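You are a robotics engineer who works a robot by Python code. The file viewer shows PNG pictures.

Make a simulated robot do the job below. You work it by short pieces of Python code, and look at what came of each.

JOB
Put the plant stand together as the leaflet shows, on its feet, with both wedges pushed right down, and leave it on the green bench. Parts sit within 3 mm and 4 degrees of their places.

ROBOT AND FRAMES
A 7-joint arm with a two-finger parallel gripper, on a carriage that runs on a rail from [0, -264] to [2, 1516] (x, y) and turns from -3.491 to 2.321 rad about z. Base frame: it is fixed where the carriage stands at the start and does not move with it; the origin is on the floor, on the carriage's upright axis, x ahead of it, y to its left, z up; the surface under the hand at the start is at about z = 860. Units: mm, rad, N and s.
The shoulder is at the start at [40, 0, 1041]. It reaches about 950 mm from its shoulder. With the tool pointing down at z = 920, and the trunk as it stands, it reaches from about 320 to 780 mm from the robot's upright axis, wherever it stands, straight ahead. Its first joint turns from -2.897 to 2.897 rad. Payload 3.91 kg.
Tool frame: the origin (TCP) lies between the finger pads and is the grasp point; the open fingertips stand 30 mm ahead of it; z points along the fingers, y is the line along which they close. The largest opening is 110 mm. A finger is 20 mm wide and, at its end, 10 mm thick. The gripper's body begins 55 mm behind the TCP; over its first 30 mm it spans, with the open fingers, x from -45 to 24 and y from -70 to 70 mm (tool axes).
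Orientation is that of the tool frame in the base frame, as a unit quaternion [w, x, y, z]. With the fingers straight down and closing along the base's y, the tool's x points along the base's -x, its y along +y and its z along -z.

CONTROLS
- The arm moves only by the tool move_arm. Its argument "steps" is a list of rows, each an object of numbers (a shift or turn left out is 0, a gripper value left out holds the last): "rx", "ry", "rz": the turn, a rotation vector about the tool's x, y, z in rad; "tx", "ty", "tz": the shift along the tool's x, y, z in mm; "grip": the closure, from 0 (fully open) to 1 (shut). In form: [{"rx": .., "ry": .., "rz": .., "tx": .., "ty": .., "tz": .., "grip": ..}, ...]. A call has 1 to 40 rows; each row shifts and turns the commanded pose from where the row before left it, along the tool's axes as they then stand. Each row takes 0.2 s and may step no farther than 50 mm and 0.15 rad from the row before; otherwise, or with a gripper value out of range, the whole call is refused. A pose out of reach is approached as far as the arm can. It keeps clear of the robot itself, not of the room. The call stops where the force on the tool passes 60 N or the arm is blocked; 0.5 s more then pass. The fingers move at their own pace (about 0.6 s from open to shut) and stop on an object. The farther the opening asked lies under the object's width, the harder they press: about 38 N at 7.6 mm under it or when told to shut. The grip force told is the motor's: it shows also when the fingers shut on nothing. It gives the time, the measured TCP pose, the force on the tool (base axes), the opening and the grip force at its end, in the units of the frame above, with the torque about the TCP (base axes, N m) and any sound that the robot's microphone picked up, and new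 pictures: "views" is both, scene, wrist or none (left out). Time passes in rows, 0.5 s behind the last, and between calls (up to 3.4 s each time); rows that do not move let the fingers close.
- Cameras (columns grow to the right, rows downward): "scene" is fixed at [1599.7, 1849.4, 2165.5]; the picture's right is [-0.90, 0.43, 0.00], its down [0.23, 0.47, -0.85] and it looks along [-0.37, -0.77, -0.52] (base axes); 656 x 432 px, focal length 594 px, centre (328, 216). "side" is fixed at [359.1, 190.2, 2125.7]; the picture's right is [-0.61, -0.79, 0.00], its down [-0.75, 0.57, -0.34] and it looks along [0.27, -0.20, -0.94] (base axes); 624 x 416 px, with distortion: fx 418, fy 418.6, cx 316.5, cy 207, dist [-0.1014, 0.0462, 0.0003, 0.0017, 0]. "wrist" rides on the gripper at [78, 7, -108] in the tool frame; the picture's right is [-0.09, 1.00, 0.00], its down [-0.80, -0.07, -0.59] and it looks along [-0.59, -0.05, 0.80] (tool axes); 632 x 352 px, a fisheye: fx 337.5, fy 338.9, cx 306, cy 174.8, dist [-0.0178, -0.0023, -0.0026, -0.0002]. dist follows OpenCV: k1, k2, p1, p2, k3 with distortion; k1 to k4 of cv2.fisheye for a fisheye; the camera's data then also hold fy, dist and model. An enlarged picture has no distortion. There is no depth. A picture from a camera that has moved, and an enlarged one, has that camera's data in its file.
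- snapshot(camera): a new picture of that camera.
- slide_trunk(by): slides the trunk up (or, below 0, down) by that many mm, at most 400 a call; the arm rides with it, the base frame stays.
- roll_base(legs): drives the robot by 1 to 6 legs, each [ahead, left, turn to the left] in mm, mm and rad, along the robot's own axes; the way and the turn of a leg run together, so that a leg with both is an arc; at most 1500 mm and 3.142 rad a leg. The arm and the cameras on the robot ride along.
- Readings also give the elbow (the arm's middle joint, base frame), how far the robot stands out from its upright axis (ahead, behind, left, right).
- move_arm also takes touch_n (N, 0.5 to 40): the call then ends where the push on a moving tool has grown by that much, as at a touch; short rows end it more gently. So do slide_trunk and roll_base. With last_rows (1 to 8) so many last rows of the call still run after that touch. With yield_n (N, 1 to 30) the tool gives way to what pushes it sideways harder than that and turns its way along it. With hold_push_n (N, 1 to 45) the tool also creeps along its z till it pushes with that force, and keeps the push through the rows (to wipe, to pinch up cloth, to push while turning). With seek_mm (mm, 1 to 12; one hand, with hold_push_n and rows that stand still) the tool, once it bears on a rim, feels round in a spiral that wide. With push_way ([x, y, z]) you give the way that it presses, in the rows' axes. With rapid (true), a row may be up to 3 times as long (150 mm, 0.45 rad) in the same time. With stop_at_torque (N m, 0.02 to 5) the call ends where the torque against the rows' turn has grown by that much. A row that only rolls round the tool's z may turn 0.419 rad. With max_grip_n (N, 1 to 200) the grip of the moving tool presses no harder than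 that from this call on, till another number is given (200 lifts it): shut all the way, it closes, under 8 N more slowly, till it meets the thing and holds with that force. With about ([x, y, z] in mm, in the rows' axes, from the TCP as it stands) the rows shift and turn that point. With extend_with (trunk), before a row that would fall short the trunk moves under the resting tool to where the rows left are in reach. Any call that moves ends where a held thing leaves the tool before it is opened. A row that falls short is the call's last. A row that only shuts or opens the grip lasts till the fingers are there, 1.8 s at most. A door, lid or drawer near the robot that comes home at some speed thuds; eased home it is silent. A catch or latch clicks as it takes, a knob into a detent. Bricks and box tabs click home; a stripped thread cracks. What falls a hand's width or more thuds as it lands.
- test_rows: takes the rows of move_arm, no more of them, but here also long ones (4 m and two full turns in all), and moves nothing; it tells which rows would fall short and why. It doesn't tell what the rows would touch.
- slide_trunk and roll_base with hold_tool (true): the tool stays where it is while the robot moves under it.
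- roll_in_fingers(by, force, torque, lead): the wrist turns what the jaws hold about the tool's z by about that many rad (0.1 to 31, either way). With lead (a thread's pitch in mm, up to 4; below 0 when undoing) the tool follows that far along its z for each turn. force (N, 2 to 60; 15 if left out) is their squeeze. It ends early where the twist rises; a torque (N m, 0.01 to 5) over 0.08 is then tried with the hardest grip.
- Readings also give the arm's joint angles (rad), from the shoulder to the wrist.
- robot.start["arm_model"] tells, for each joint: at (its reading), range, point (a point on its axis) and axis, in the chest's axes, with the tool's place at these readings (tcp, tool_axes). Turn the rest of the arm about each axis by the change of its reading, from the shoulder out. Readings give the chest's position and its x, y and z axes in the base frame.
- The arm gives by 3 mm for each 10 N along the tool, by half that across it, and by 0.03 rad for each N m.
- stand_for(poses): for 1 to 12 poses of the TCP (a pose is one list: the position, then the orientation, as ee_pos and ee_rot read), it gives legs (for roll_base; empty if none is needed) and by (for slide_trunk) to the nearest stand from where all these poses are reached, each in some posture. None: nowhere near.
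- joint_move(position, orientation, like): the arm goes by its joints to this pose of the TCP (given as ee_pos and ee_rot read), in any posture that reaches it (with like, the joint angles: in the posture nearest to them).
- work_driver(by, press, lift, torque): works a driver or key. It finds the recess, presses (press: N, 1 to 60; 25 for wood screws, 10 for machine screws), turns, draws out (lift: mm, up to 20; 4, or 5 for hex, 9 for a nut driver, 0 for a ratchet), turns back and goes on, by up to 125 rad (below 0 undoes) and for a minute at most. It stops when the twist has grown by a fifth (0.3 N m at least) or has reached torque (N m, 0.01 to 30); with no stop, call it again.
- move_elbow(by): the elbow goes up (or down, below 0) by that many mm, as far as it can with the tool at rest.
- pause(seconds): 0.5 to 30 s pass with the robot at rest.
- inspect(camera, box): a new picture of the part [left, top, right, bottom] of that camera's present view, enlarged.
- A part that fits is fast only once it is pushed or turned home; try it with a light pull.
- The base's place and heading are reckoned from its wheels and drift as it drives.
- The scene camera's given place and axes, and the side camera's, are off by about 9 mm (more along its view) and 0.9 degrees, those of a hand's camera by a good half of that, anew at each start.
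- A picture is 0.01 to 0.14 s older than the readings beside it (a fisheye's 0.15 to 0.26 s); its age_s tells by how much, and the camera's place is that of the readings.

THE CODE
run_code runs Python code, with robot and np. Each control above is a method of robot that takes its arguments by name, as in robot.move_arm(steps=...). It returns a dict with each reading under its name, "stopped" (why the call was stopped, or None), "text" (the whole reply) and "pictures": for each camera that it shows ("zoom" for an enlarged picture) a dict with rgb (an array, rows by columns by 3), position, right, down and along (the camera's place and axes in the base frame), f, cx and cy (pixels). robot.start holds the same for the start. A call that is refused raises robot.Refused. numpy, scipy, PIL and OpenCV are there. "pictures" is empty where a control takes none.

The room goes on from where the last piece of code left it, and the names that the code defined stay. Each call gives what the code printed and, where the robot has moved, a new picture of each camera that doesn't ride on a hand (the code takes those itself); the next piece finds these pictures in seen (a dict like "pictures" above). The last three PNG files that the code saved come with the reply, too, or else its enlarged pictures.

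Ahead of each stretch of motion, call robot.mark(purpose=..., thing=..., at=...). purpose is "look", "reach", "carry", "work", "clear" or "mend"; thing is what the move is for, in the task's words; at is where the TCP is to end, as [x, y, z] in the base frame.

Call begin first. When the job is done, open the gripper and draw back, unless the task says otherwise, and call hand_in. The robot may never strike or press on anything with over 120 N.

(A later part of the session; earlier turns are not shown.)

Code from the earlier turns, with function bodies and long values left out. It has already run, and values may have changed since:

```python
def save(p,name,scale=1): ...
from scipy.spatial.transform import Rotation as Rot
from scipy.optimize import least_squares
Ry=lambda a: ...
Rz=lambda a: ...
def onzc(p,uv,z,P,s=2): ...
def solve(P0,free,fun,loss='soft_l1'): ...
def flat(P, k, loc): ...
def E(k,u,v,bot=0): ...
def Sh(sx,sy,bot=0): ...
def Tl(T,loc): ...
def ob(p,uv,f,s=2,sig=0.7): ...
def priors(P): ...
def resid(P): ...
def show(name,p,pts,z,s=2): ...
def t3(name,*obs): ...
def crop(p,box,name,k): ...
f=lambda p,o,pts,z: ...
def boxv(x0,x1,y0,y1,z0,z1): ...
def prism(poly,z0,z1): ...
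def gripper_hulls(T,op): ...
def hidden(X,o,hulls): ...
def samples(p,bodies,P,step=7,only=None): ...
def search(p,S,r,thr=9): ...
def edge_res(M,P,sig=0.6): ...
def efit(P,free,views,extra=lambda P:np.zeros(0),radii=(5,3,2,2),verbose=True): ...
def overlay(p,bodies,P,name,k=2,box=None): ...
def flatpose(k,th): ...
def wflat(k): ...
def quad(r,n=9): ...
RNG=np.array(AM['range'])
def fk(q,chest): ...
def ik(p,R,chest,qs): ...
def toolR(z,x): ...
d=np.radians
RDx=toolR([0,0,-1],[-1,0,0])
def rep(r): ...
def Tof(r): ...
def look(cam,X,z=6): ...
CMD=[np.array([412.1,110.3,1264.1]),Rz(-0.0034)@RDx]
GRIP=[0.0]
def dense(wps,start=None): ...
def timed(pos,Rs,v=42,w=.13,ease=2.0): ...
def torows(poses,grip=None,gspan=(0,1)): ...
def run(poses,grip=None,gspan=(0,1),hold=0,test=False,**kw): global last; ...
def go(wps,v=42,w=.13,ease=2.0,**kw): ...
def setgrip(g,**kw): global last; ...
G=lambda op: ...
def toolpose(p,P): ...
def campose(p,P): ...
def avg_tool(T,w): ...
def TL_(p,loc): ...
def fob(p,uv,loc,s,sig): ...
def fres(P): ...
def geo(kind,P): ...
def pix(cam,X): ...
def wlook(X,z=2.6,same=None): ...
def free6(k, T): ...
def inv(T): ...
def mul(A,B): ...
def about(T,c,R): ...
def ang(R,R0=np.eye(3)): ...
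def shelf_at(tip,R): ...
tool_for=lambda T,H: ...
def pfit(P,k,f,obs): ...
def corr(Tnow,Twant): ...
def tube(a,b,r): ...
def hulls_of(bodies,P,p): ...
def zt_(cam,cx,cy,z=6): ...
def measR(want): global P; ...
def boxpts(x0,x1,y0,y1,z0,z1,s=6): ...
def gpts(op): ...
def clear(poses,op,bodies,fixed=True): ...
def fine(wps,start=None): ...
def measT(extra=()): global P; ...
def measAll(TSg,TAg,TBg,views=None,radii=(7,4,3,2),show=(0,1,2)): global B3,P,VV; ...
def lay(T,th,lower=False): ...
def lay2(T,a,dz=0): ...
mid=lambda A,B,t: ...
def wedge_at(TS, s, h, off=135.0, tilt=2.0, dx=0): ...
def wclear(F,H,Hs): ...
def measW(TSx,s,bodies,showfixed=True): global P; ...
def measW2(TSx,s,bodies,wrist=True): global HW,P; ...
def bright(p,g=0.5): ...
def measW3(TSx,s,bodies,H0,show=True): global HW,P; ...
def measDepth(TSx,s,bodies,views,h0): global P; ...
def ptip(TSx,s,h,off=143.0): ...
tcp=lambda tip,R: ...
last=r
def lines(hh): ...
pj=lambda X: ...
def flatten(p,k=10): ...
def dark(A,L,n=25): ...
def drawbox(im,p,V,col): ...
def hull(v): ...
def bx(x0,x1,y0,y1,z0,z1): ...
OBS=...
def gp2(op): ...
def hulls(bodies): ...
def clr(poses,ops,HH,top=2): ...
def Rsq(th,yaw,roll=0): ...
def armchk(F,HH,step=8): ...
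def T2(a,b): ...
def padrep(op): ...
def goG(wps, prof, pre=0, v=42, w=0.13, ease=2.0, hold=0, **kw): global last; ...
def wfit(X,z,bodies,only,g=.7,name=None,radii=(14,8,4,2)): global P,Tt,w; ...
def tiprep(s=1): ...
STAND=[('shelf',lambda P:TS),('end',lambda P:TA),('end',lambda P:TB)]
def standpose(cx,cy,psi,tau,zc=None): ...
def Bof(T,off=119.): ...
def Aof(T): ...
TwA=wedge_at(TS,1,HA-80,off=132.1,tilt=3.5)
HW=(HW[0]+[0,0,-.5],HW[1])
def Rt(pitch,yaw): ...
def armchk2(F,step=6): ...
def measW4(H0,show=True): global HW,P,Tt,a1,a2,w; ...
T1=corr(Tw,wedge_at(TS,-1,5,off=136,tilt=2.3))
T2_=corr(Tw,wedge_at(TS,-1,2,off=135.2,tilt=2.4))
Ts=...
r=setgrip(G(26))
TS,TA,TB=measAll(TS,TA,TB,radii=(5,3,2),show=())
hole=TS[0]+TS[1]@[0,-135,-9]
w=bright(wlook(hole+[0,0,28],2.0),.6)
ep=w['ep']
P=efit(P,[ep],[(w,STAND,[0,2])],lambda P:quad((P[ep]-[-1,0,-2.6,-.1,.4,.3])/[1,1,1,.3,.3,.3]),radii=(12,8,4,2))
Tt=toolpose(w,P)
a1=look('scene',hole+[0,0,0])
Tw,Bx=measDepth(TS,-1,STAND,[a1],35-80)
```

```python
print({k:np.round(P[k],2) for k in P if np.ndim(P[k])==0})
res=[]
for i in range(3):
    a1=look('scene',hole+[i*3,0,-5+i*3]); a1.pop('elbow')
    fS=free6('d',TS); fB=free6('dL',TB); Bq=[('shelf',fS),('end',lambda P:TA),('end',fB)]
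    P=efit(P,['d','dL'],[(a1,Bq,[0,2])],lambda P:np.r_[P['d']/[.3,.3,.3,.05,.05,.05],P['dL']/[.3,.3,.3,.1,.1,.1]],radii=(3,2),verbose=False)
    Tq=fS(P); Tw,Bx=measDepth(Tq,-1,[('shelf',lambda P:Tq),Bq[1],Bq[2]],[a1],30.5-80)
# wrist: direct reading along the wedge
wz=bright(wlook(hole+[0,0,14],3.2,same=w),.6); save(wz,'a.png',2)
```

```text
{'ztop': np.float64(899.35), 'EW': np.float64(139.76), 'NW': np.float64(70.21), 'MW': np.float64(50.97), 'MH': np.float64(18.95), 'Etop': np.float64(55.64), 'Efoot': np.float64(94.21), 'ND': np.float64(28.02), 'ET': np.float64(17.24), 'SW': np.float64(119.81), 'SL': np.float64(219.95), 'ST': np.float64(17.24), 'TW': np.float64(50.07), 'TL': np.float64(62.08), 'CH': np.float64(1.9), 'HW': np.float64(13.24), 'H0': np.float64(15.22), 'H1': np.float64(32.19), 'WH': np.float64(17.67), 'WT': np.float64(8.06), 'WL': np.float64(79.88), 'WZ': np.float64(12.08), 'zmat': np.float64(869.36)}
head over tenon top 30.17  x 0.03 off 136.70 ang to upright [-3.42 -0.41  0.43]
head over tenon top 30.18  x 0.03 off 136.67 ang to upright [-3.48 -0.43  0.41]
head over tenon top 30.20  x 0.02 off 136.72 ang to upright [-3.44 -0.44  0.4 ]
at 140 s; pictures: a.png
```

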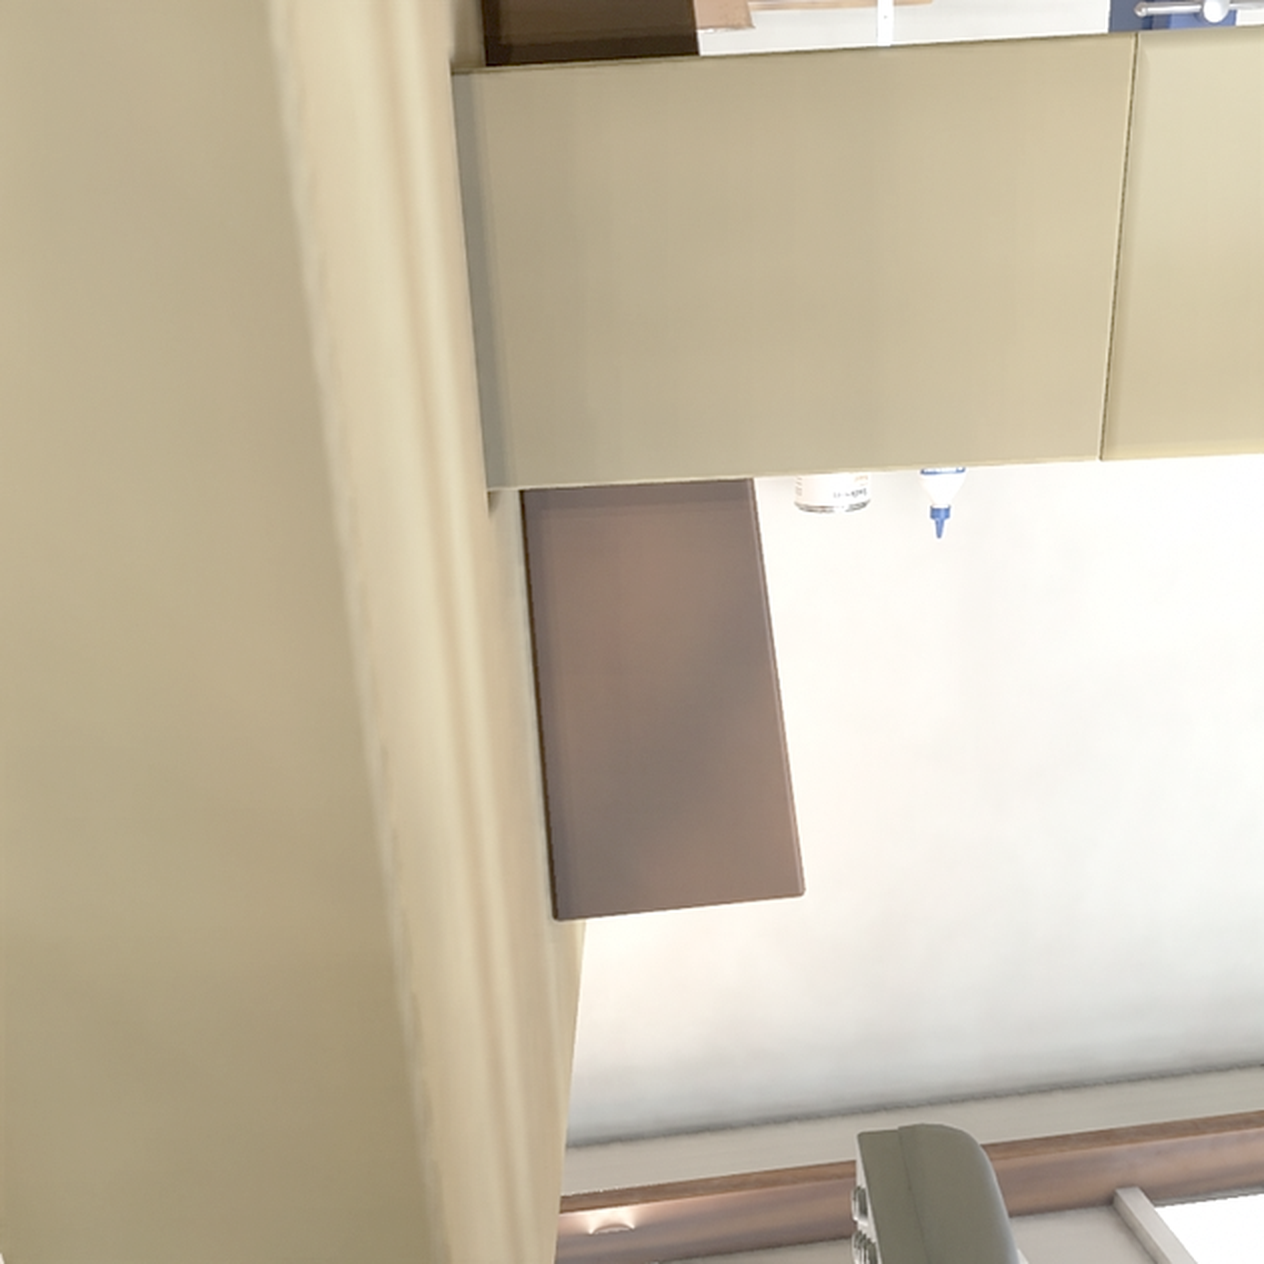

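```python
uu=-TS[1][:,2]; oo=-TS[1][:,1]; ex=TS[1][:,0]
def Rq(p,side=-1):
    z=-oo*np.cos(d(p))-uu*np.sin(d(p)); x=side*ex; return np.c_[x,np.cross(z,x),z]
def Pq(off,up,dx=0): return TS[0]+oo*off+uu*up+ex*dx
HBw=30.0; TwB=wedge_at(TS,-1,HBw-80+.3,off=132.0,tilt=3.5); ALL=STAND+[('wedge',lambda P:TwA),('wedge',lambda P:TwB)]; HH={**OBS,**hulls(ALL)}
chest=np.array(last['chest position']); qn=np.array(last['joint angles'])
CMD[0]=Tt[0].copy()
Tup=(CMD[0]+[12,4,95],Rz(d(10))@Ry(d(22))@Rz(d(-10))@CMD[1])
Fu=fine([(CMD[0]+[2,1,30],mid(CMD[1],Tup[1],.15)),Tup]); clr(Fu,26,HH,1)
def ik2(p,R,qs):
    s=least_squares(lambda q:np.r_[(fk(q,chest)[0]-p),200*Rot.from_matrix(fk(q,chest)[1]@R.T).as_rotvec(),1.0*(q-qs)],np.clip(qs,RNG[:,0]+.01,RNG[:,1]-.01),bounds=(RNG[:,0],RNG[:,1])); return s.x,np.linalg.norm(s.fun[:6])
qu,e=ik2(*Tup,qn); print('q up',qu.round(2),e)
for side in (-1,1):
    for seed in ([.3,.8,0,1.6,1.5,1.3,0],[.3,.8,0,1.6,-1.5,-1.3,0],[.3,.8,0,1.6,1.5,1.3,-2],[.3,.8,0,1.6,-1.5,1.3,0],[.3,.8,0,1.6,1.5,-1.3,0],[.3,.8,0,1.6,-1.5,1.3,2]):
        qs,e=ik(Pq(228,55),Rq(20,side),chest,np.array(seed,float)); qf,e2=ik(Pq(156.6,11),Rq(5.5,side),chest,qs)
        if e<1: print(side,qs.round(2),qf.round(2),round(e2,1))
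```

```text
up [(21.3, 'end2_3', 0), (23.6, 'wedge4_0', 0)]
  lo [(7.0, 'end2_3', 0), (22.6, 'wedge4_0', 0)]
  body [(9.8, 'end2_3', 6), (38.0, 'leaf', 0)]
  bump [(40.9, 'end2_3', 0), (64.8, 'driver', 0)]
  wrist [(36.3, 'leaf', 16), (36.9, 'driver', 36)]
  cam [(31.0, 'block', 1), (50.0, 'end2_2', 0)]
q up [ 1.65  1.07  1.26  1.73  0.26  0.23 -1.48] 0.0081094337119362
-1 [ 0.05  0.81 -0.17  1.82 -1.63  0.99  1.03] [ 0.21  1.05 -0.11  1.66 -1.9   1.22  1.19] 0.0
-1 [ 0.01  0.82 -0.23  1.82 -1.61  0.96  1.03] [ 0.2   1.05 -0.12  1.66 -1.89  1.21  1.19] 0.0
-1 [ 0.01  0.82 -0.22  1.82  1.53 -0.96 -2.11] [ 0.2   1.05 -0.12  1.66  1.25 -1.21 -1.95] 0.0
-1 [ 0.21  0.8   0.04  1.82 -1.71  1.11  1.01] [ 0.26  1.04 -0.03  1.66 -1.94  1.27  1.17] 0.0
-1 [ 0.19  0.8   0.    1.82  1.44 -1.09 -2.13] [ 0.26  1.04 -0.05  1.66  1.21 -1.26 -1.97] 0.0
-1 [ 0.19  0.8   0.01  1.82 -1.7   1.1   1.02] [ 0.26  1.04 -0.04  1.66 -1.93  1.26  1.17] 0.0
1 [ 0.02  0.81 -0.22  1.82  1.53 -0.96  1.03] [ 0.2   1.05 -0.12  1.66  1.25 -1.21  1.19] 0.0
1 [-0.67  1.45 -1.32  1.82 -2.86 -0.27 -0.26] [-0.55  1.84 -1.44  1.66 -2.86 -0.25  0.02] 0.0
1 [ 0.18  0.8  -0.01  1.82 -1.7   1.09 -2.12] [ 0.25  1.04 -0.05  1.66 -1.93  1.26 -1.97] 0.0
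1 [ 0.22  0.8   0.05  1.82  1.42 -1.12  1.01] [ 0.27  1.04 -0.03  1.66  1.2  -1.27  1.17] 0.0
1 [-0.66  1.42 -1.29  1.82  0.14  0.26  3.  ] [-0.55  1.88 -1.48  1.66  0.47  0.27  3.  ] 0.0
at 140 s; pictures: none, as the robot has not moved
```

```python
DR=boxpts(350,406,0,44,950,1086,6); SC=boxpts(354,390,102,138,927,1050,6); LF=np.array([[513-155*t,-169,858+265*t] for t in np.linspace(0,1,40)])
def jsim(qa,qb,op=60,pr=True):
    F=[];dm=[]
    for t in np.linspace(0,1,41):
        q=qa+(qb-qa)*t; p,R,pts=fk(q,chest); F.append((p,R))
        X=np.r_[pts[1]+np.linspace(0,1,30)[:,None]*(pts[3]-pts[1]),pts[3]+np.linspace(0,1,40)[:,None]*(pts[5]-pts[3])]
        dm.append([int(np.linalg.norm(X[:,None]-O[None],axis=2).min()) for O in (DR,SC,LF)])
        if pr and len(F)%8==1: print('   ',p.round(0),R[:,2].round(2),'wrist',pts[5].round(0),'elbow',pts[3].round(0))
    print('  arm axis to driver/screwdriver/leaflet',np.min(dm,0)); clr(F,op,HH,0)
Tst={}
for side,seed in ((-1,[.19,.8,0,1.82,1.44,-1.09,-2.13]),(1,[.18,.8,0,1.82,-1.7,1.09,-2.12])):
    T=(Pq(230,60),Rq(20,side)); qs,e=ik(*T,chest,np.array(seed)); Tst[side]=(T,qs); print(side,qs.round(2)); jsim(qu,qs,110)
```

```text
-1 [ 0.18  0.79  0.    1.83  1.45 -1.09 -2.13]
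    [ 578.  -54. 1120.] [ 0.91  0.15 -0.38] wrist [ 390.  -84. 1198.] elbow [  50.  -22. 1305.]
    [ 631.   -8. 1028.] [ 0.84  0.02 -0.54] wrist [ 458.  -12. 1138.] elbow [ 143.   -0. 1317.]
    [643.  21. 956.] [ 0.71 -0.19 -0.68] wrist [ 498.   59. 1095.] elbow [ 222.   46. 1329.]
    [630.  28. 925.] [ 0.54 -0.46 -0.71] wrist [ 520.  122. 1071.] elbow [ 282.  111. 1343.]
    [605.  27. 946.] [ 0.35 -0.73 -0.59] wrist [ 533.  177. 1067.] elbow [ 319.  186. 1358.]
    [ 574.   37. 1012.] [ 0.16 -0.93 -0.34] wrist [ 542.  227. 1082.] elbow [ 332.  265. 1374.]
  arm axis to driver/screwdriver/leaflet [ 66 107 117]
  up [(-16.0, 'mat', 24)]
  lo [(-8.5, 'end2_3', 10)]
  body [(7.2, 'wedge4_0', 16)]
  bump [(41.7, 'wedge4_0', 15)]
  wrist [(28.2, 'driver', 9)]
  cam [(26.0, 'end2_3', 5)]
1 [ 0.18  0.79 -0.    1.83 -1.69  1.09 -2.13]
    [ 578.  -54. 1120.] [ 0.91  0.15 -0.38] wrist [ 390.  -84. 1198.] elbow [  50.  -22. 1305.]
    [585.  59. 994.] [ 0.62  0.35 -0.7 ] wrist [ 458.  -12. 1138.] elbow [ 143.   -0. 1317.]
    [542. 108. 901.] [ 0.22  0.24 -0.95] wrist [ 498.   59. 1095.] elbow [ 223.   46. 1329.]
    [505.  89. 869.] [-0.08 -0.16 -0.98] wrist [ 520.  122. 1071.] elbow [ 282.  111. 1343.]
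    [515.  46. 910.] [-0.09 -0.64 -0.76] wrist [ 533.  177. 1066.] elbow [ 319.  186. 1358.]
    [ 574.   37. 1012.] [ 0.16 -0.93 -0.34] wrist [ 542.  227. 1082.] elbow [ 332.  266. 1374.]
  arm axis to driver/screwdriver/leaflet [ 65 107 117]
  up [(-16.5, 'bench', 20)]
  lo [(-29.0, 'bench', 24)]
  body [(16.6, 'mat', 29)]
  bump [(29.7, 'mat', 26)]
  wrist [(30.6, 'driver', 7)]
  cam [(15.3, 'shelf0_8', 17)]
at 140 s; pictures: none, as the robot has not moved
```

```python
def Rg(pitch,yaw,roll=0): return Rz(d(yaw))@Ry(d(pitch-90))@RDx@Rz(d(roll))
# roll that gives the squeeze orientation
for side in (-1,1): print(side,ang(Rq(20,side),Rg(20,-80,90)),ang(Rq(20,side),Rg(20,-80,-90)))
Tmid=(np.array([606,-8,1118.]),Rg(55,-22,22))
Wm=[(CMD[0]+[2,1,30],mid(CMD[1],Tup[1],.15)),(CMD[0]+[14,10,80],Rg(24,7,2)),Tmid]
F=fine(Wm); clr(F,40,HH,0)
for seed in (qn,np.array([.6,.5,0,1.8,0,.6,-.7])):
    q=seed.copy()
    for T in (F if seed is qn else F[-1:]): q,e=ik2(*T,q)
    print(q.round(2),round(e,2),fk(q,chest)[2][3].round(0),fk(q,chest)[2][5].round(0))
go(Wm,test=True,v=34,w=.12)
```

```text
-1 [  29.1  -166.42  -61.57] [ 0.01  0.23 -0.08]
1 [ 0.01  0.23 -0.08] [  29.1  -166.42  -61.57]
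  up [(23.8, 'wedge4_0', 0)]
  lo [(7.3, 'end2_3', 0)]
  body [(9.9, 'end2_3', 1)]
  bump [(40.9, 'end2_3', 0)]
  wrist [(33.0, 'driver', 11)]
  cam [(20.2, 'driver', 25)]
[ 0.45  0.5  -0.14  1.65  0.41  0.42 -0.11] 0.0 [ 232.  221. 1449.] [ 497.   36. 1286.]
[ 0.49  0.5  -0.09  1.65  0.35  0.41 -0.07] 0.01 [ 228.  215. 1449.] [ 497.   36. 1286.]
14 rows: every row is in reach
at 140 s; pictures: scene, side
```

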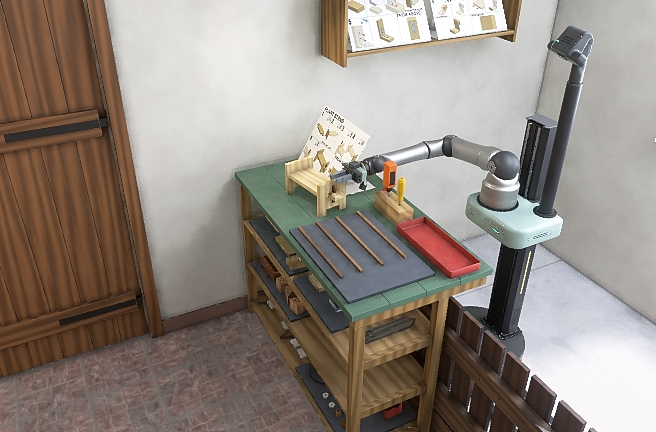

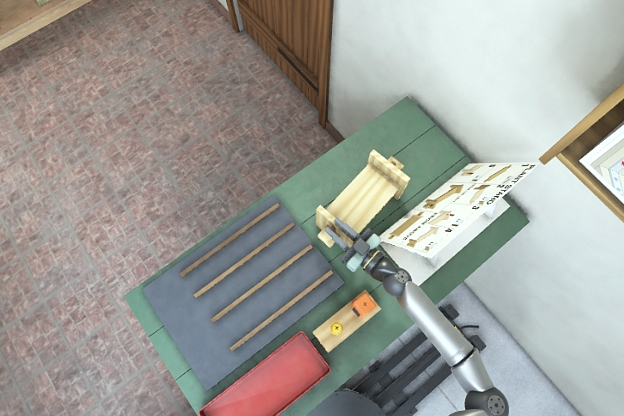

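```python
Tmid=(np.array([604,-6,1115.]),Rg(52,-28,-38))
Wm=[(CMD[0]+[2,1,30],mid(CMD[1],Tup[1],.15)),(CMD[0]+[16,10,78],Rg(25,5,-6)),Tmid]
F=fine(Wm); prof=([0,.3,1],[26,26,80]); clr(F,np.interp(np.linspace(0,1,len(F)),*prof),HH,0)
q=qn.copy()
for i,T in enumerate(F):
    q,e=ik2(*T,q)
    if i%12==10: print(q.round(2),round(e,2),fk(q,chest)[2][3].round(0),fk(q,chest)[2][5].round(0))
robot.mark(purpose='mend',thing='second wedge, slid deeper than the leaflet shows',at=[float(x) for x in Pq(156.6,11).round(0)])
r=goG(Wm,prof,v=34,w=.12); print(last['elbow'])
```

```text
up [(21.3, 'end2_3', 0)]
  lo [(7.0, 'end2_3', 0)]
  body [(9.9, 'end2_3', 2)]
  bump [(40.9, 'end2_3', 0)]
  wrist [(32.7, 'driver', 14)]
  cam [(25.5, 'driver', 38)]
[ 1.74  1.47  1.41  1.79  0.18  0.1  -1.75] 0.0 [  14.  -61. 1167.] [ 370.  -85. 1106.]
[ 1.64  1.08  1.24  1.78  0.3   0.12 -1.57] 0.0 [  53.  -24. 1301.] [ 392.  -68. 1181.]
[ 1.44  0.77  0.98  1.77  0.37  0.12 -1.41] 0.0 [ 108.   44. 1391.] [ 420.  -34. 1225.]
[ 1.02  0.54  0.5   1.75  0.34  0.19 -1.17] 0.0 [ 172.  138. 1443.] [ 455.    9. 1258.]
[ 0.51  0.48 -0.03  1.71  0.13  0.3  -0.82] 0.0 [ 222.  216. 1453.] [ 493.   53. 1277.]
t 142.8 stopped: None | pos [603.0, -3.7, 1118.2] rot [0.276, -0.081, 0.941, -0.177] | F [0.1, 0.5, 0.1] M [0.01, -0.03, 0.02] | open 80.5 0.0 | q [0.515, 0.469, -0.024, 1.714, 0.133, 0.295, -0.815]
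  meas-cmd [-1.   2.3  3.2] [ 0.09 -0.37 -0.07] deg
[220.0, 215.7, 1456.7]
at 143 s; pictures: scene, side
```

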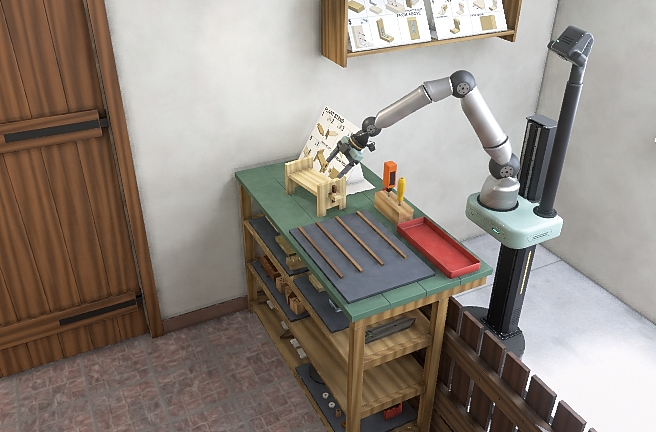

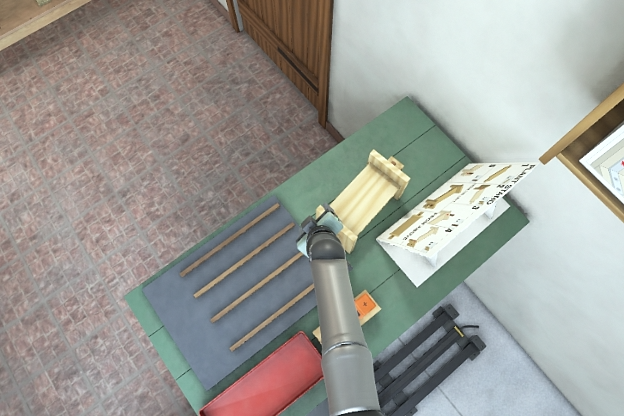

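```python
chest=np.array(last['chest position']); qn=np.array(last['joint angles'])
CMD[0]=CMD[0]+[-.7,1.5,1.5]
Tq1=(Pq(188,17),Rq(7,-1))
Wq=[(np.array([586,28,1062.]),Rg(52,-62,-72)),(Pq(228,50),Rq(24,-1)),(Pq(212,22),Rq(10,-1)),Tq1]
F=fine(Wq); clr(F,110,HH,1)
q=qn.copy()
for i,T in enumerate(F+[(Pq(156.6,11),Rq(5.5,-1))]):
    q,e=ik2(*T,q); pts=fk(q,chest)[2]
    X=np.r_[pts[1]+np.linspace(0,1,30)[:,None]*(pts[3]-pts[1]),pts[3]+np.linspace(0,1,40)[:,None]*(pts[5]-pts[3])]
    if i%8==3: print(q.round(2),round(e,2),pts[3].round(0),pts[5].round(0),[int(np.linalg.norm(X[:,None]-O[None],axis=2).min()) for O in (DR,SC,LF)])
go(Wq,test=True,v=32,w=.11)
```

```text
up [(16.6, 'mat', 58), (28.8, 'wedge4_0', 58)]
  lo [(22.7, 'end2_3', 58), (29.9, 'wedge4_0', 57)]
  body [(23.9, 'mat', 57), (47.9, 'bench', 57)]
  bump [(67.4, 'shelf0_8', 58), (67.5, 'mat', 58)]
  wrist [(61.6, 'mat', 57), (85.6, 'bench', 57)]
  cam [(48.6, 'block', 54), (50.1, 'driver', 18)]
[ 0.37  0.48 -0.16  1.73  0.06  0.29 -0.71] 0.0 [ 233.  238. 1453.] [ 497.   72. 1270.] [206, 246, 314]
[ 0.03  0.55 -0.5   1.77 -0.1   0.3  -0.48] 0.0 [ 266.  294. 1440.] [ 512.  114. 1245.] [203, 229, 344]
[-0.2   0.68 -0.74  1.79 -0.18  0.31 -0.32] 0.0 [ 300.  347. 1413.] [ 527.  147. 1215.] [204, 214, 370]
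[-0.41  0.86 -0.96  1.83 -0.2   0.25 -0.16] 0.0 [ 330.  410. 1365.] [ 531.  178. 1174.] [202, 191, 388]
[-0.54  1.08 -1.11  1.84 -0.18  0.23 -0.04] 0.0 [ 352.  465. 1298.] [ 536.  203. 1129.] [209, 178, 403]
[-0.61  1.31 -1.2   1.82 -0.15  0.26  0.08] 0.0 [ 363.  504. 1218.] [ 543.  221. 1081.] [223, 176, 413]
[-0.65  1.57 -1.29  1.79 -0.1   0.25  0.22] 0.0 [ 364.  521. 1124.] [ 542.  222. 1024.] [224, 173, 406]
[-0.54  1.77 -1.38  1.66 -0.07  0.24  0.31] 0.0 [ 378.  476. 1051.] [552. 166. 983.] [190, 154, 348]
14 rows: every row is in reach
at 143 s; pictures: scene, side
```

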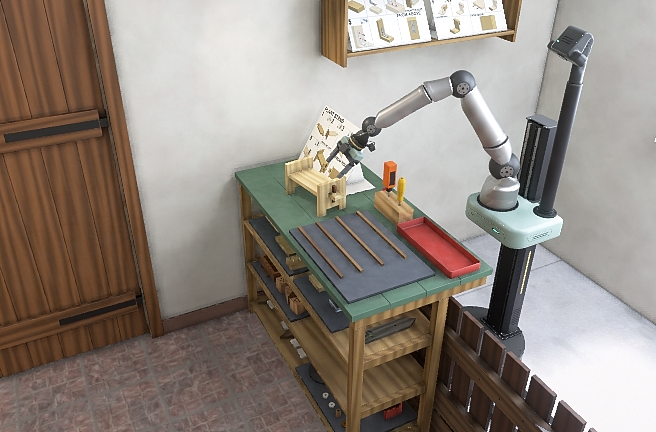

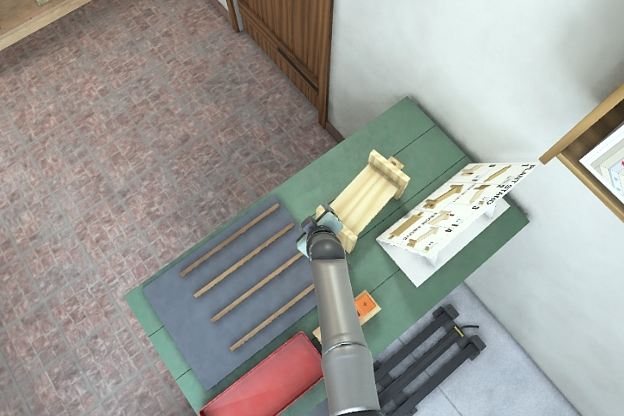

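```python
r=goG(Wq,([0,.4],[80,110]),v=32,w=.11,ease=3); print(last['elbow'])
wfit(hole+[0,0,-5],1.7,ALL,[0,2],g=.7,radii=(20,12,6,3,2))
Tw,Bx=measDepth(TS,-1,STAND,[w],30.3-80); overlay(w,Bx,P,'a.png')
def padrep2(op):
    for nm,yy in (('upper',-op/2),('lower',op/2)):
        X=Tt[0]+Tt[1]@[0,yy,30]; l=(X-TS[0])@TS[1]; print(nm,'tip edge: x %.1f off %.1f up %.1f'%(l[0],-l[1],-l[2]))
padrep2(109.6)
```

```text
t 146.2 stopped: None | pos [580.8, -1.8, 970.6] rot [0.056, -0.064, 0.746, -0.661] | F [-0.3, 0.0, -1.0] M [0.01, 0.0, -0.01] | open 109.9 0.1 | q [-0.607, 1.707, -1.344, 1.724, -0.113, 0.264, 0.328]
  meas-cmd [-0.7  2.1  1.9] [-0.1  -0.19 -0.17] deg
[368.1, 500.9, 1074.9]
n 282 med|e| px 0.1 [282]
  e47 [ 1.04  0.67 -2.24  0.13  0.08 -0.03] +- [0.17 0.17 0.17 0.13 0.07 0.12]
true-cmd [ 0.8  2.8 -1.1] [ 0.06 -0.14 -0.14]
head over tenon top 30.39  x 0.12 off 137.02 ang to upright [-3.78 -0.78  0.38]
upper tip edge: x 1.0 off 154.2 up 66.6
lower tip edge: x 1.3 off 167.6 up -42.2
at 146 s; pictures: scene, side, a.png
```

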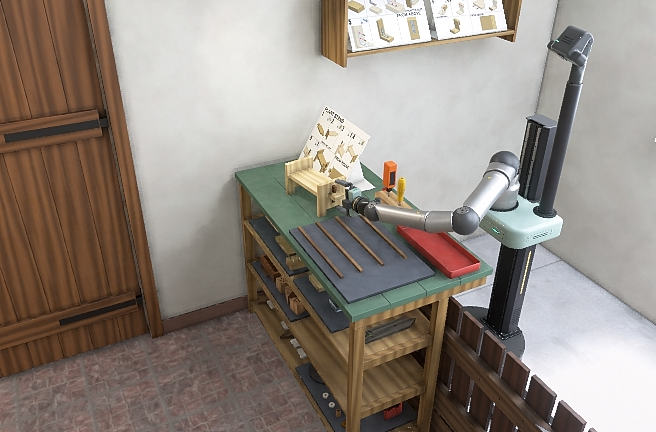

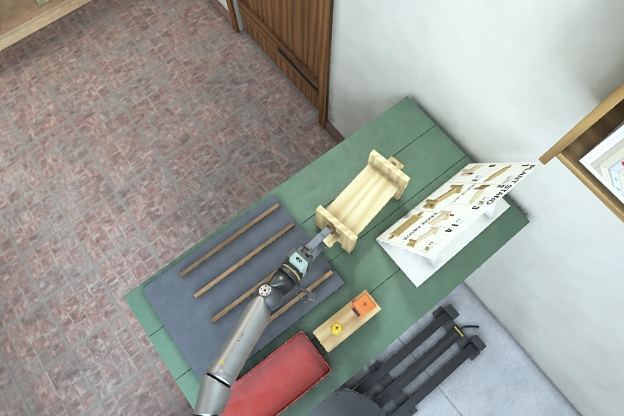

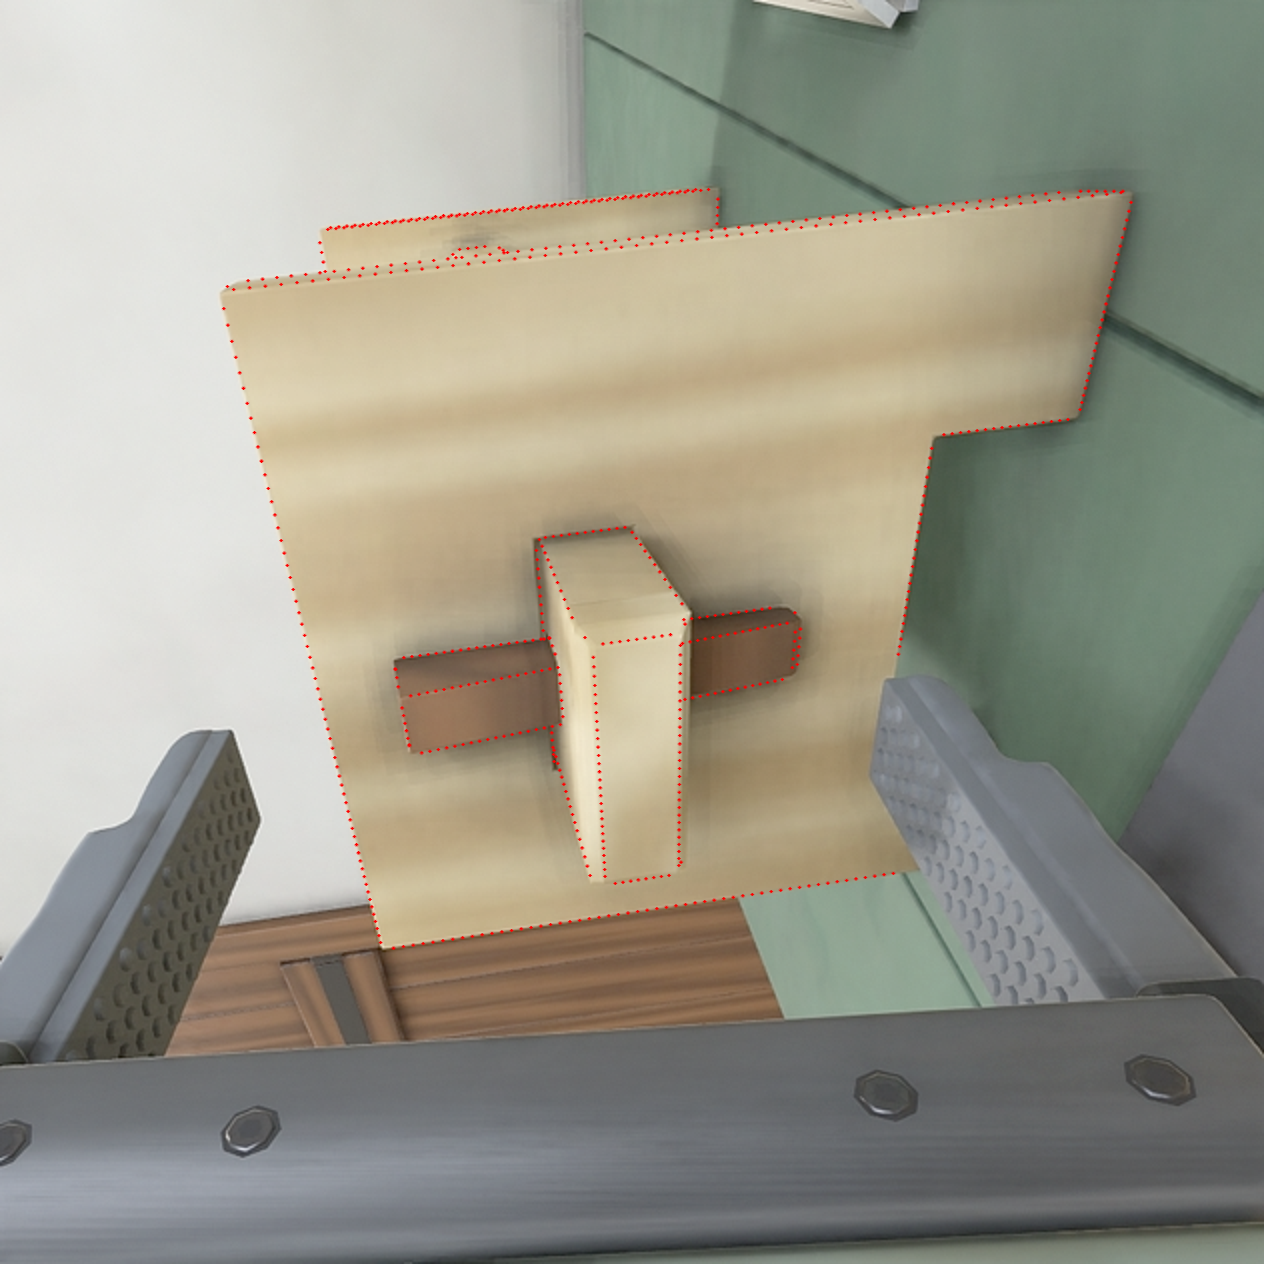

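```python
CMD[0]=Tt[0].copy(); CMD[1]=mid(CMD[1],Tt[1],.7)
Wq=[(Pq(172,12.5),Rq(6,-1)),(Pq(156.8,10.8),Rq(5.6,-1))]
clr(fine(Wq),110,HH,0)
r=go(Wq,v=9,w=.03,touch_n=4)
def mB(h0=30.3,name='a.png'):
    global Tw,Bx
    wfit(hole+[0,0,-5],1.7,ALL,[0,2],g=.7,radii=(14,8,4,2))
    Tw,Bx=measDepth(TS,-1,STAND,[w],h0-80); overlay(w,Bx,P,name); padrep2(last['opening'])
mB()
```

```text
up [(4.9, 'end2_2', 58)]
  lo [(6.9, 'end2_3', 58)]
  body [(16.2, 'mat', 58)]
  bump [(37.7, 'shelf0_8', 57)]
  wrist [(52.8, 'mat', 57)]
  cam [(52.5, 'block', 0)]
t 148.2 stopped: None | pos [586.5, -38.2, 966.2] rot [0.057, -0.068, 0.739, -0.668] | F [-0.7, 0.3, -0.2] M [-0.01, 0.01, 0.02] | open 109.9 0.0 | q [-0.527, 1.752, -1.372, 1.67, -0.113, 0.227, 0.342]
  meas-cmd [-0.4 -3.5  3.7] [0.14 0.17 0.25] deg
n 277 med|e| px 0.1 [277]
  e48 [-0.13  1.31 -2.77  0.21  0.06  0.08] +- [0.1  0.13 0.09 0.1  0.05 0.13]
true-cmd [-0.3 -1.7  0.4] [0.36 0.18 0.46]
head over tenon top 30.41  x 0.17 off 136.83 ang to upright [-4.05 -0.77  0.75]
upper tip edge: x -0.2 off 119.6 up 62.8
lower tip edge: x -0.5 off 131.1 up -46.5
at 148 s; pictures: scene, side, a.png
```

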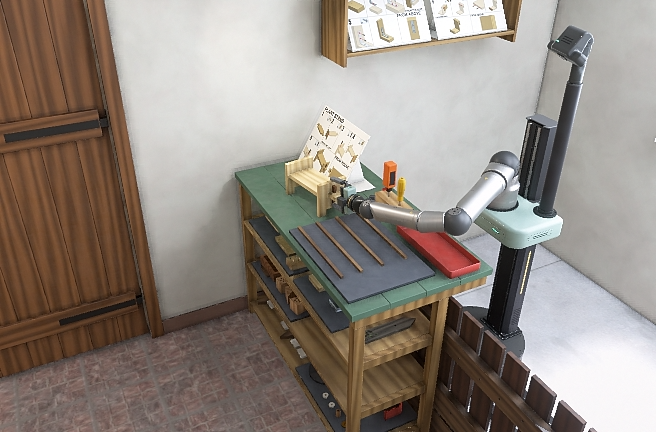

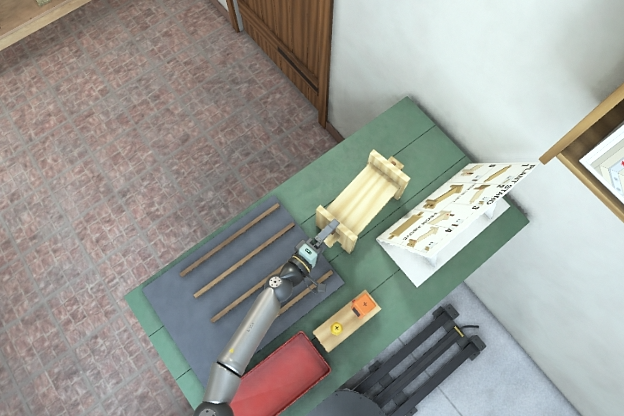

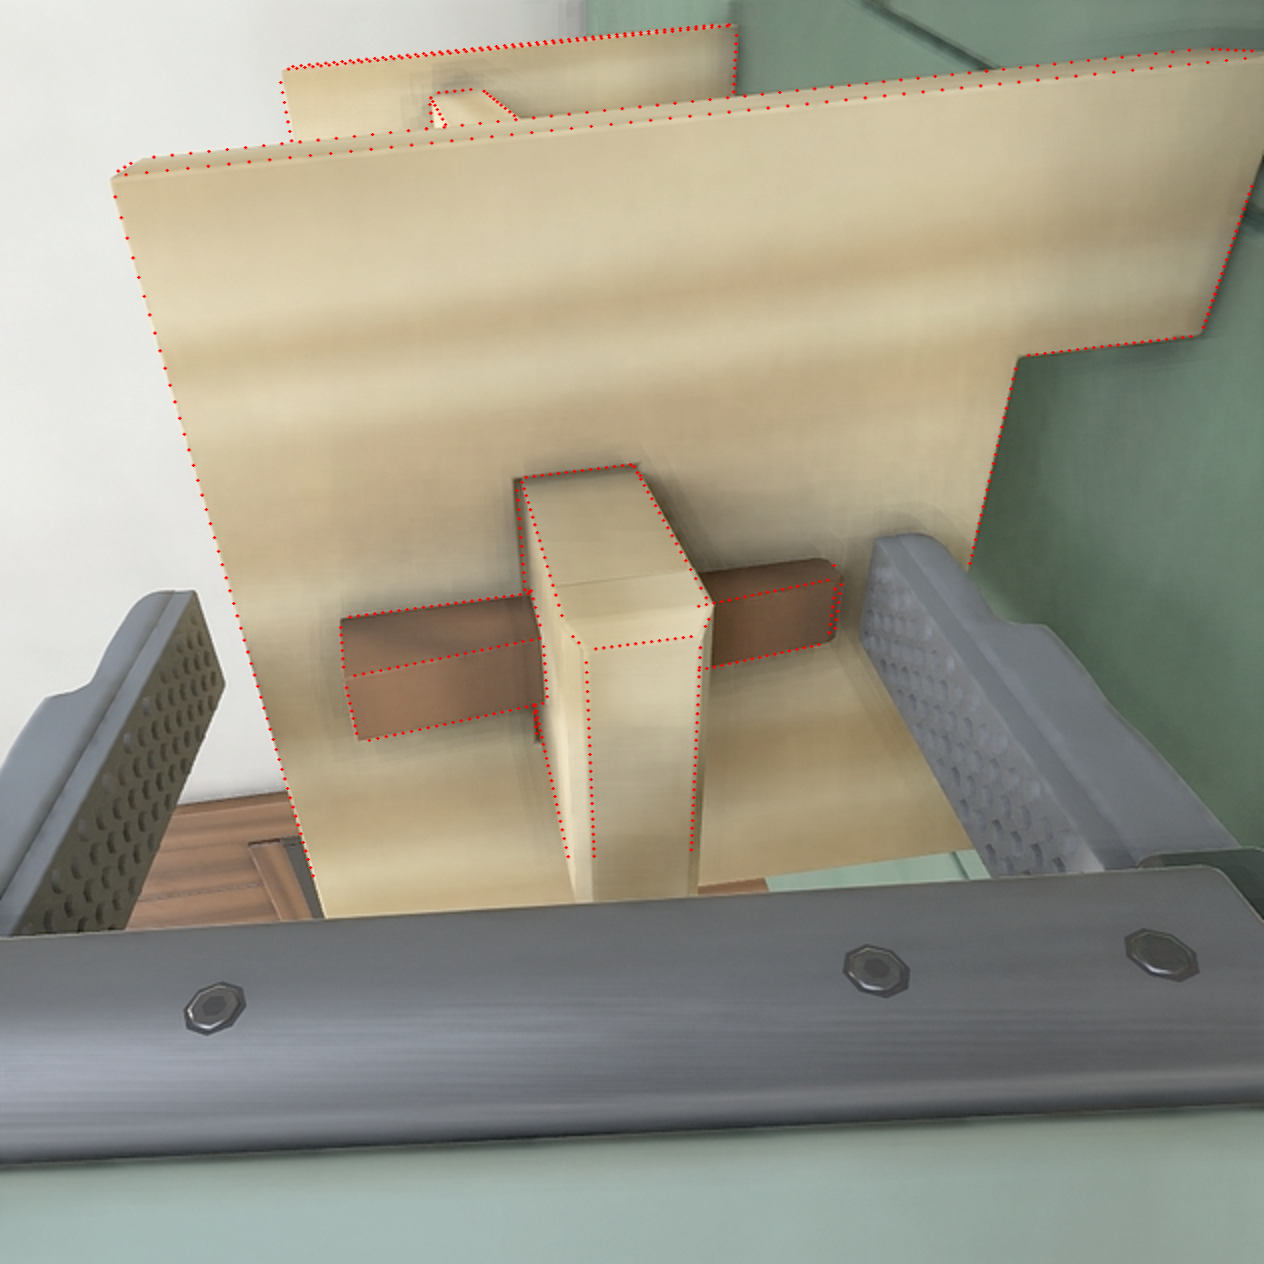

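```python
r=robot.move_arm(steps=[{'grip':G(102)},{'grip':G(96.2)},{'tx':0.0},{'tx':0.0},{'tx':0.0}]); last=r; rep(r); GRIP[0]=G(96.2)
mB(31.5)
```

```text
t 149.6 stopped: None | pos [586.5, -38.3, 966.2] rot [0.057, -0.068, 0.739, -0.668] | F [-0.1, -0.2, 0.3] M [-0.03, 0.01, -0.01] | open 96.1 0.1 | q [-0.527, 1.752, -1.372, 1.67, -0.113, 0.227, 0.342]
n 286 med|e| px 0.11 [286]
  e49 [-0.13  1.36 -2.61  0.21  0.06  0.09] +- [0.1  0.13 0.1  0.11 0.05 0.13]
true-cmd [-0.3 -1.7  0.6] [0.36 0.18 0.47]
head over tenon top 32.29  x 0.19 off 136.95 ang to upright [-3.98 -0.64  0.76]
upper tip edge: x -0.2 off 120.3 up 56.1
lower tip edge: x -0.5 off 130.3 up -39.5
at 150 s; pictures: scene, side, a.png
```

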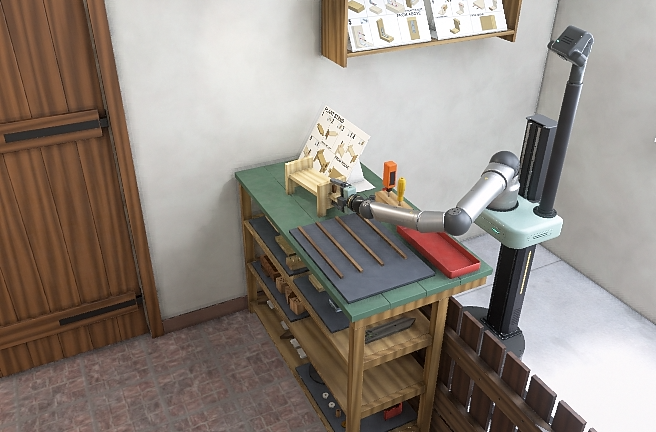

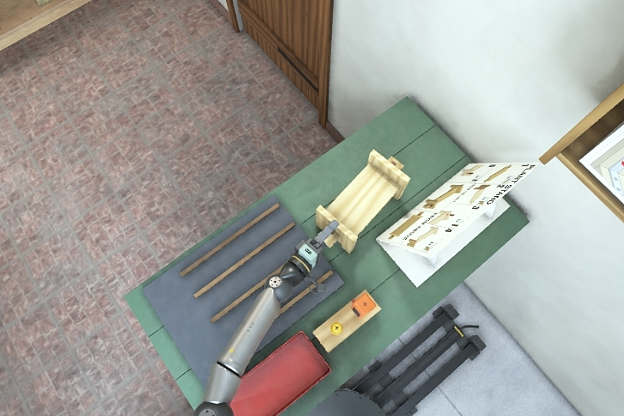

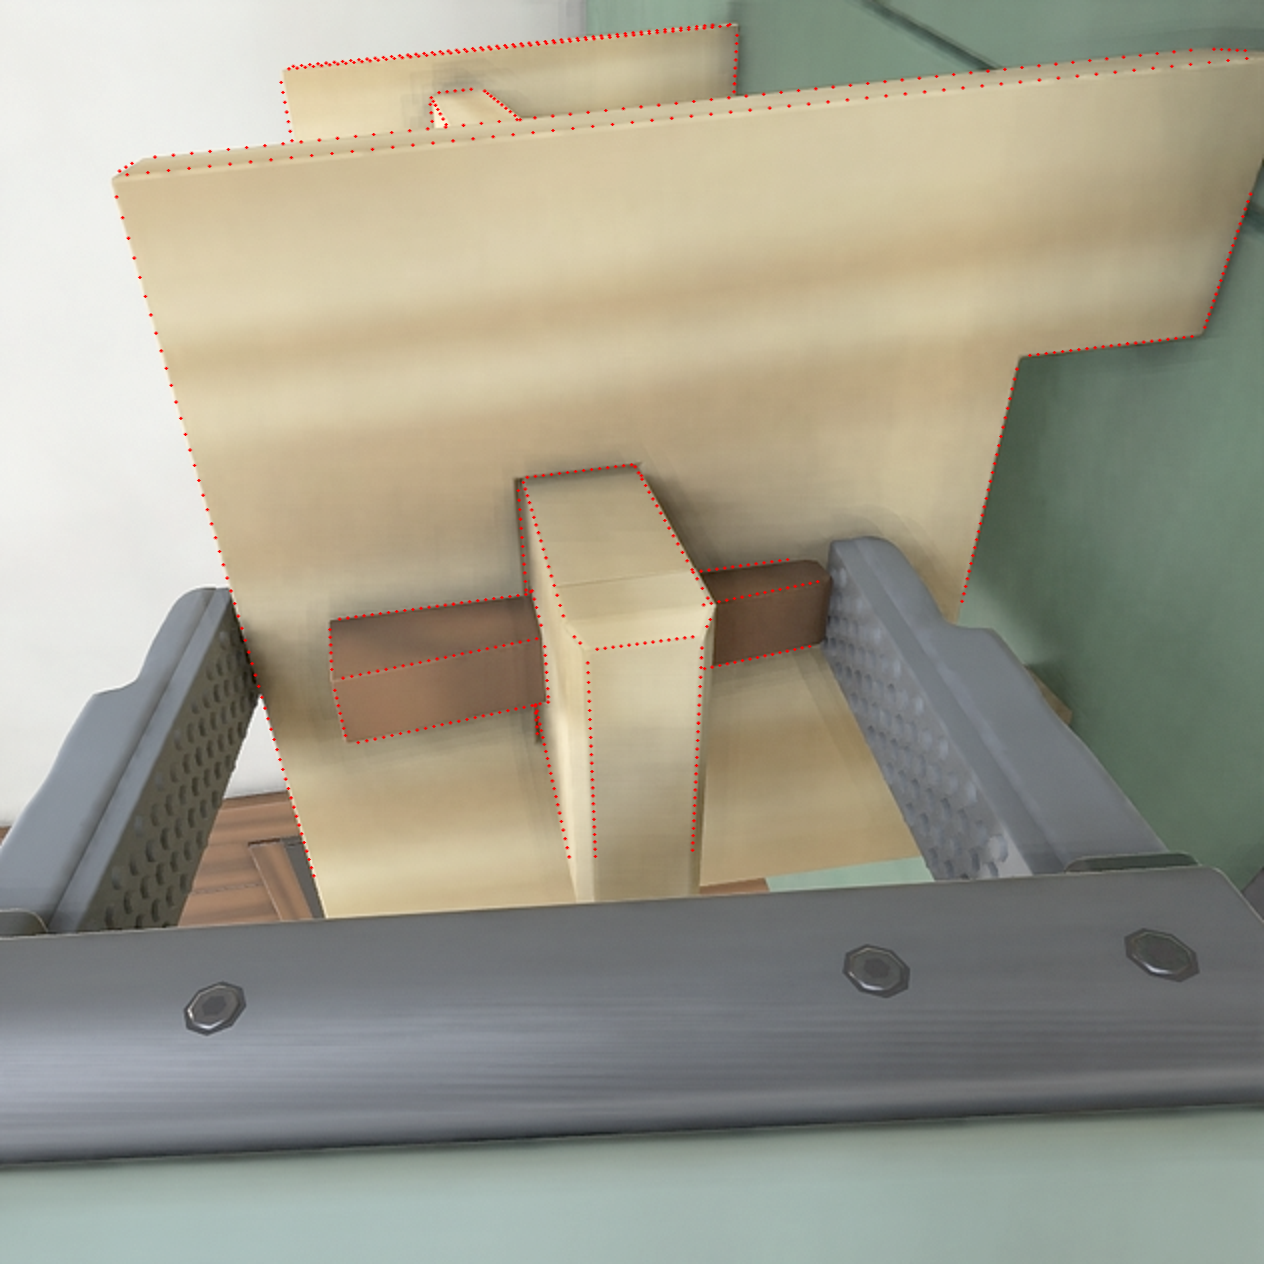

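```python
r=setgrip(G(108))
mB(31.5)
```

```text
t 150.2 stopped: None | pos [586.5, -38.3, 966.2] rot [0.057, -0.068, 0.739, -0.668] | F [-0.4, -0.4, 0.5] M [0.0, -0.03, -0.03] | open 108.2 0.1 | q [-0.527, 1.752, -1.372, 1.67, -0.113, 0.227, 0.342]
n 281 med|e| px 0.09 [281]
  e50 [-0.18  1.4  -2.62  0.17  0.04  0.08] +- [0.1  0.13 0.1  0.11 0.05 0.13]
true-cmd [-0.3 -1.7  0.6] [0.32 0.17 0.46]
head over tenon top 30.45  x 0.22 off 136.90 ang to upright [-4.05 -0.72  0.8 ]
upper tip edge: x -0.2 off 119.8 up 62.1
lower tip edge: x -0.5 off 130.9 up -45.5
at 150 s; pictures: scene, side, a.png
```

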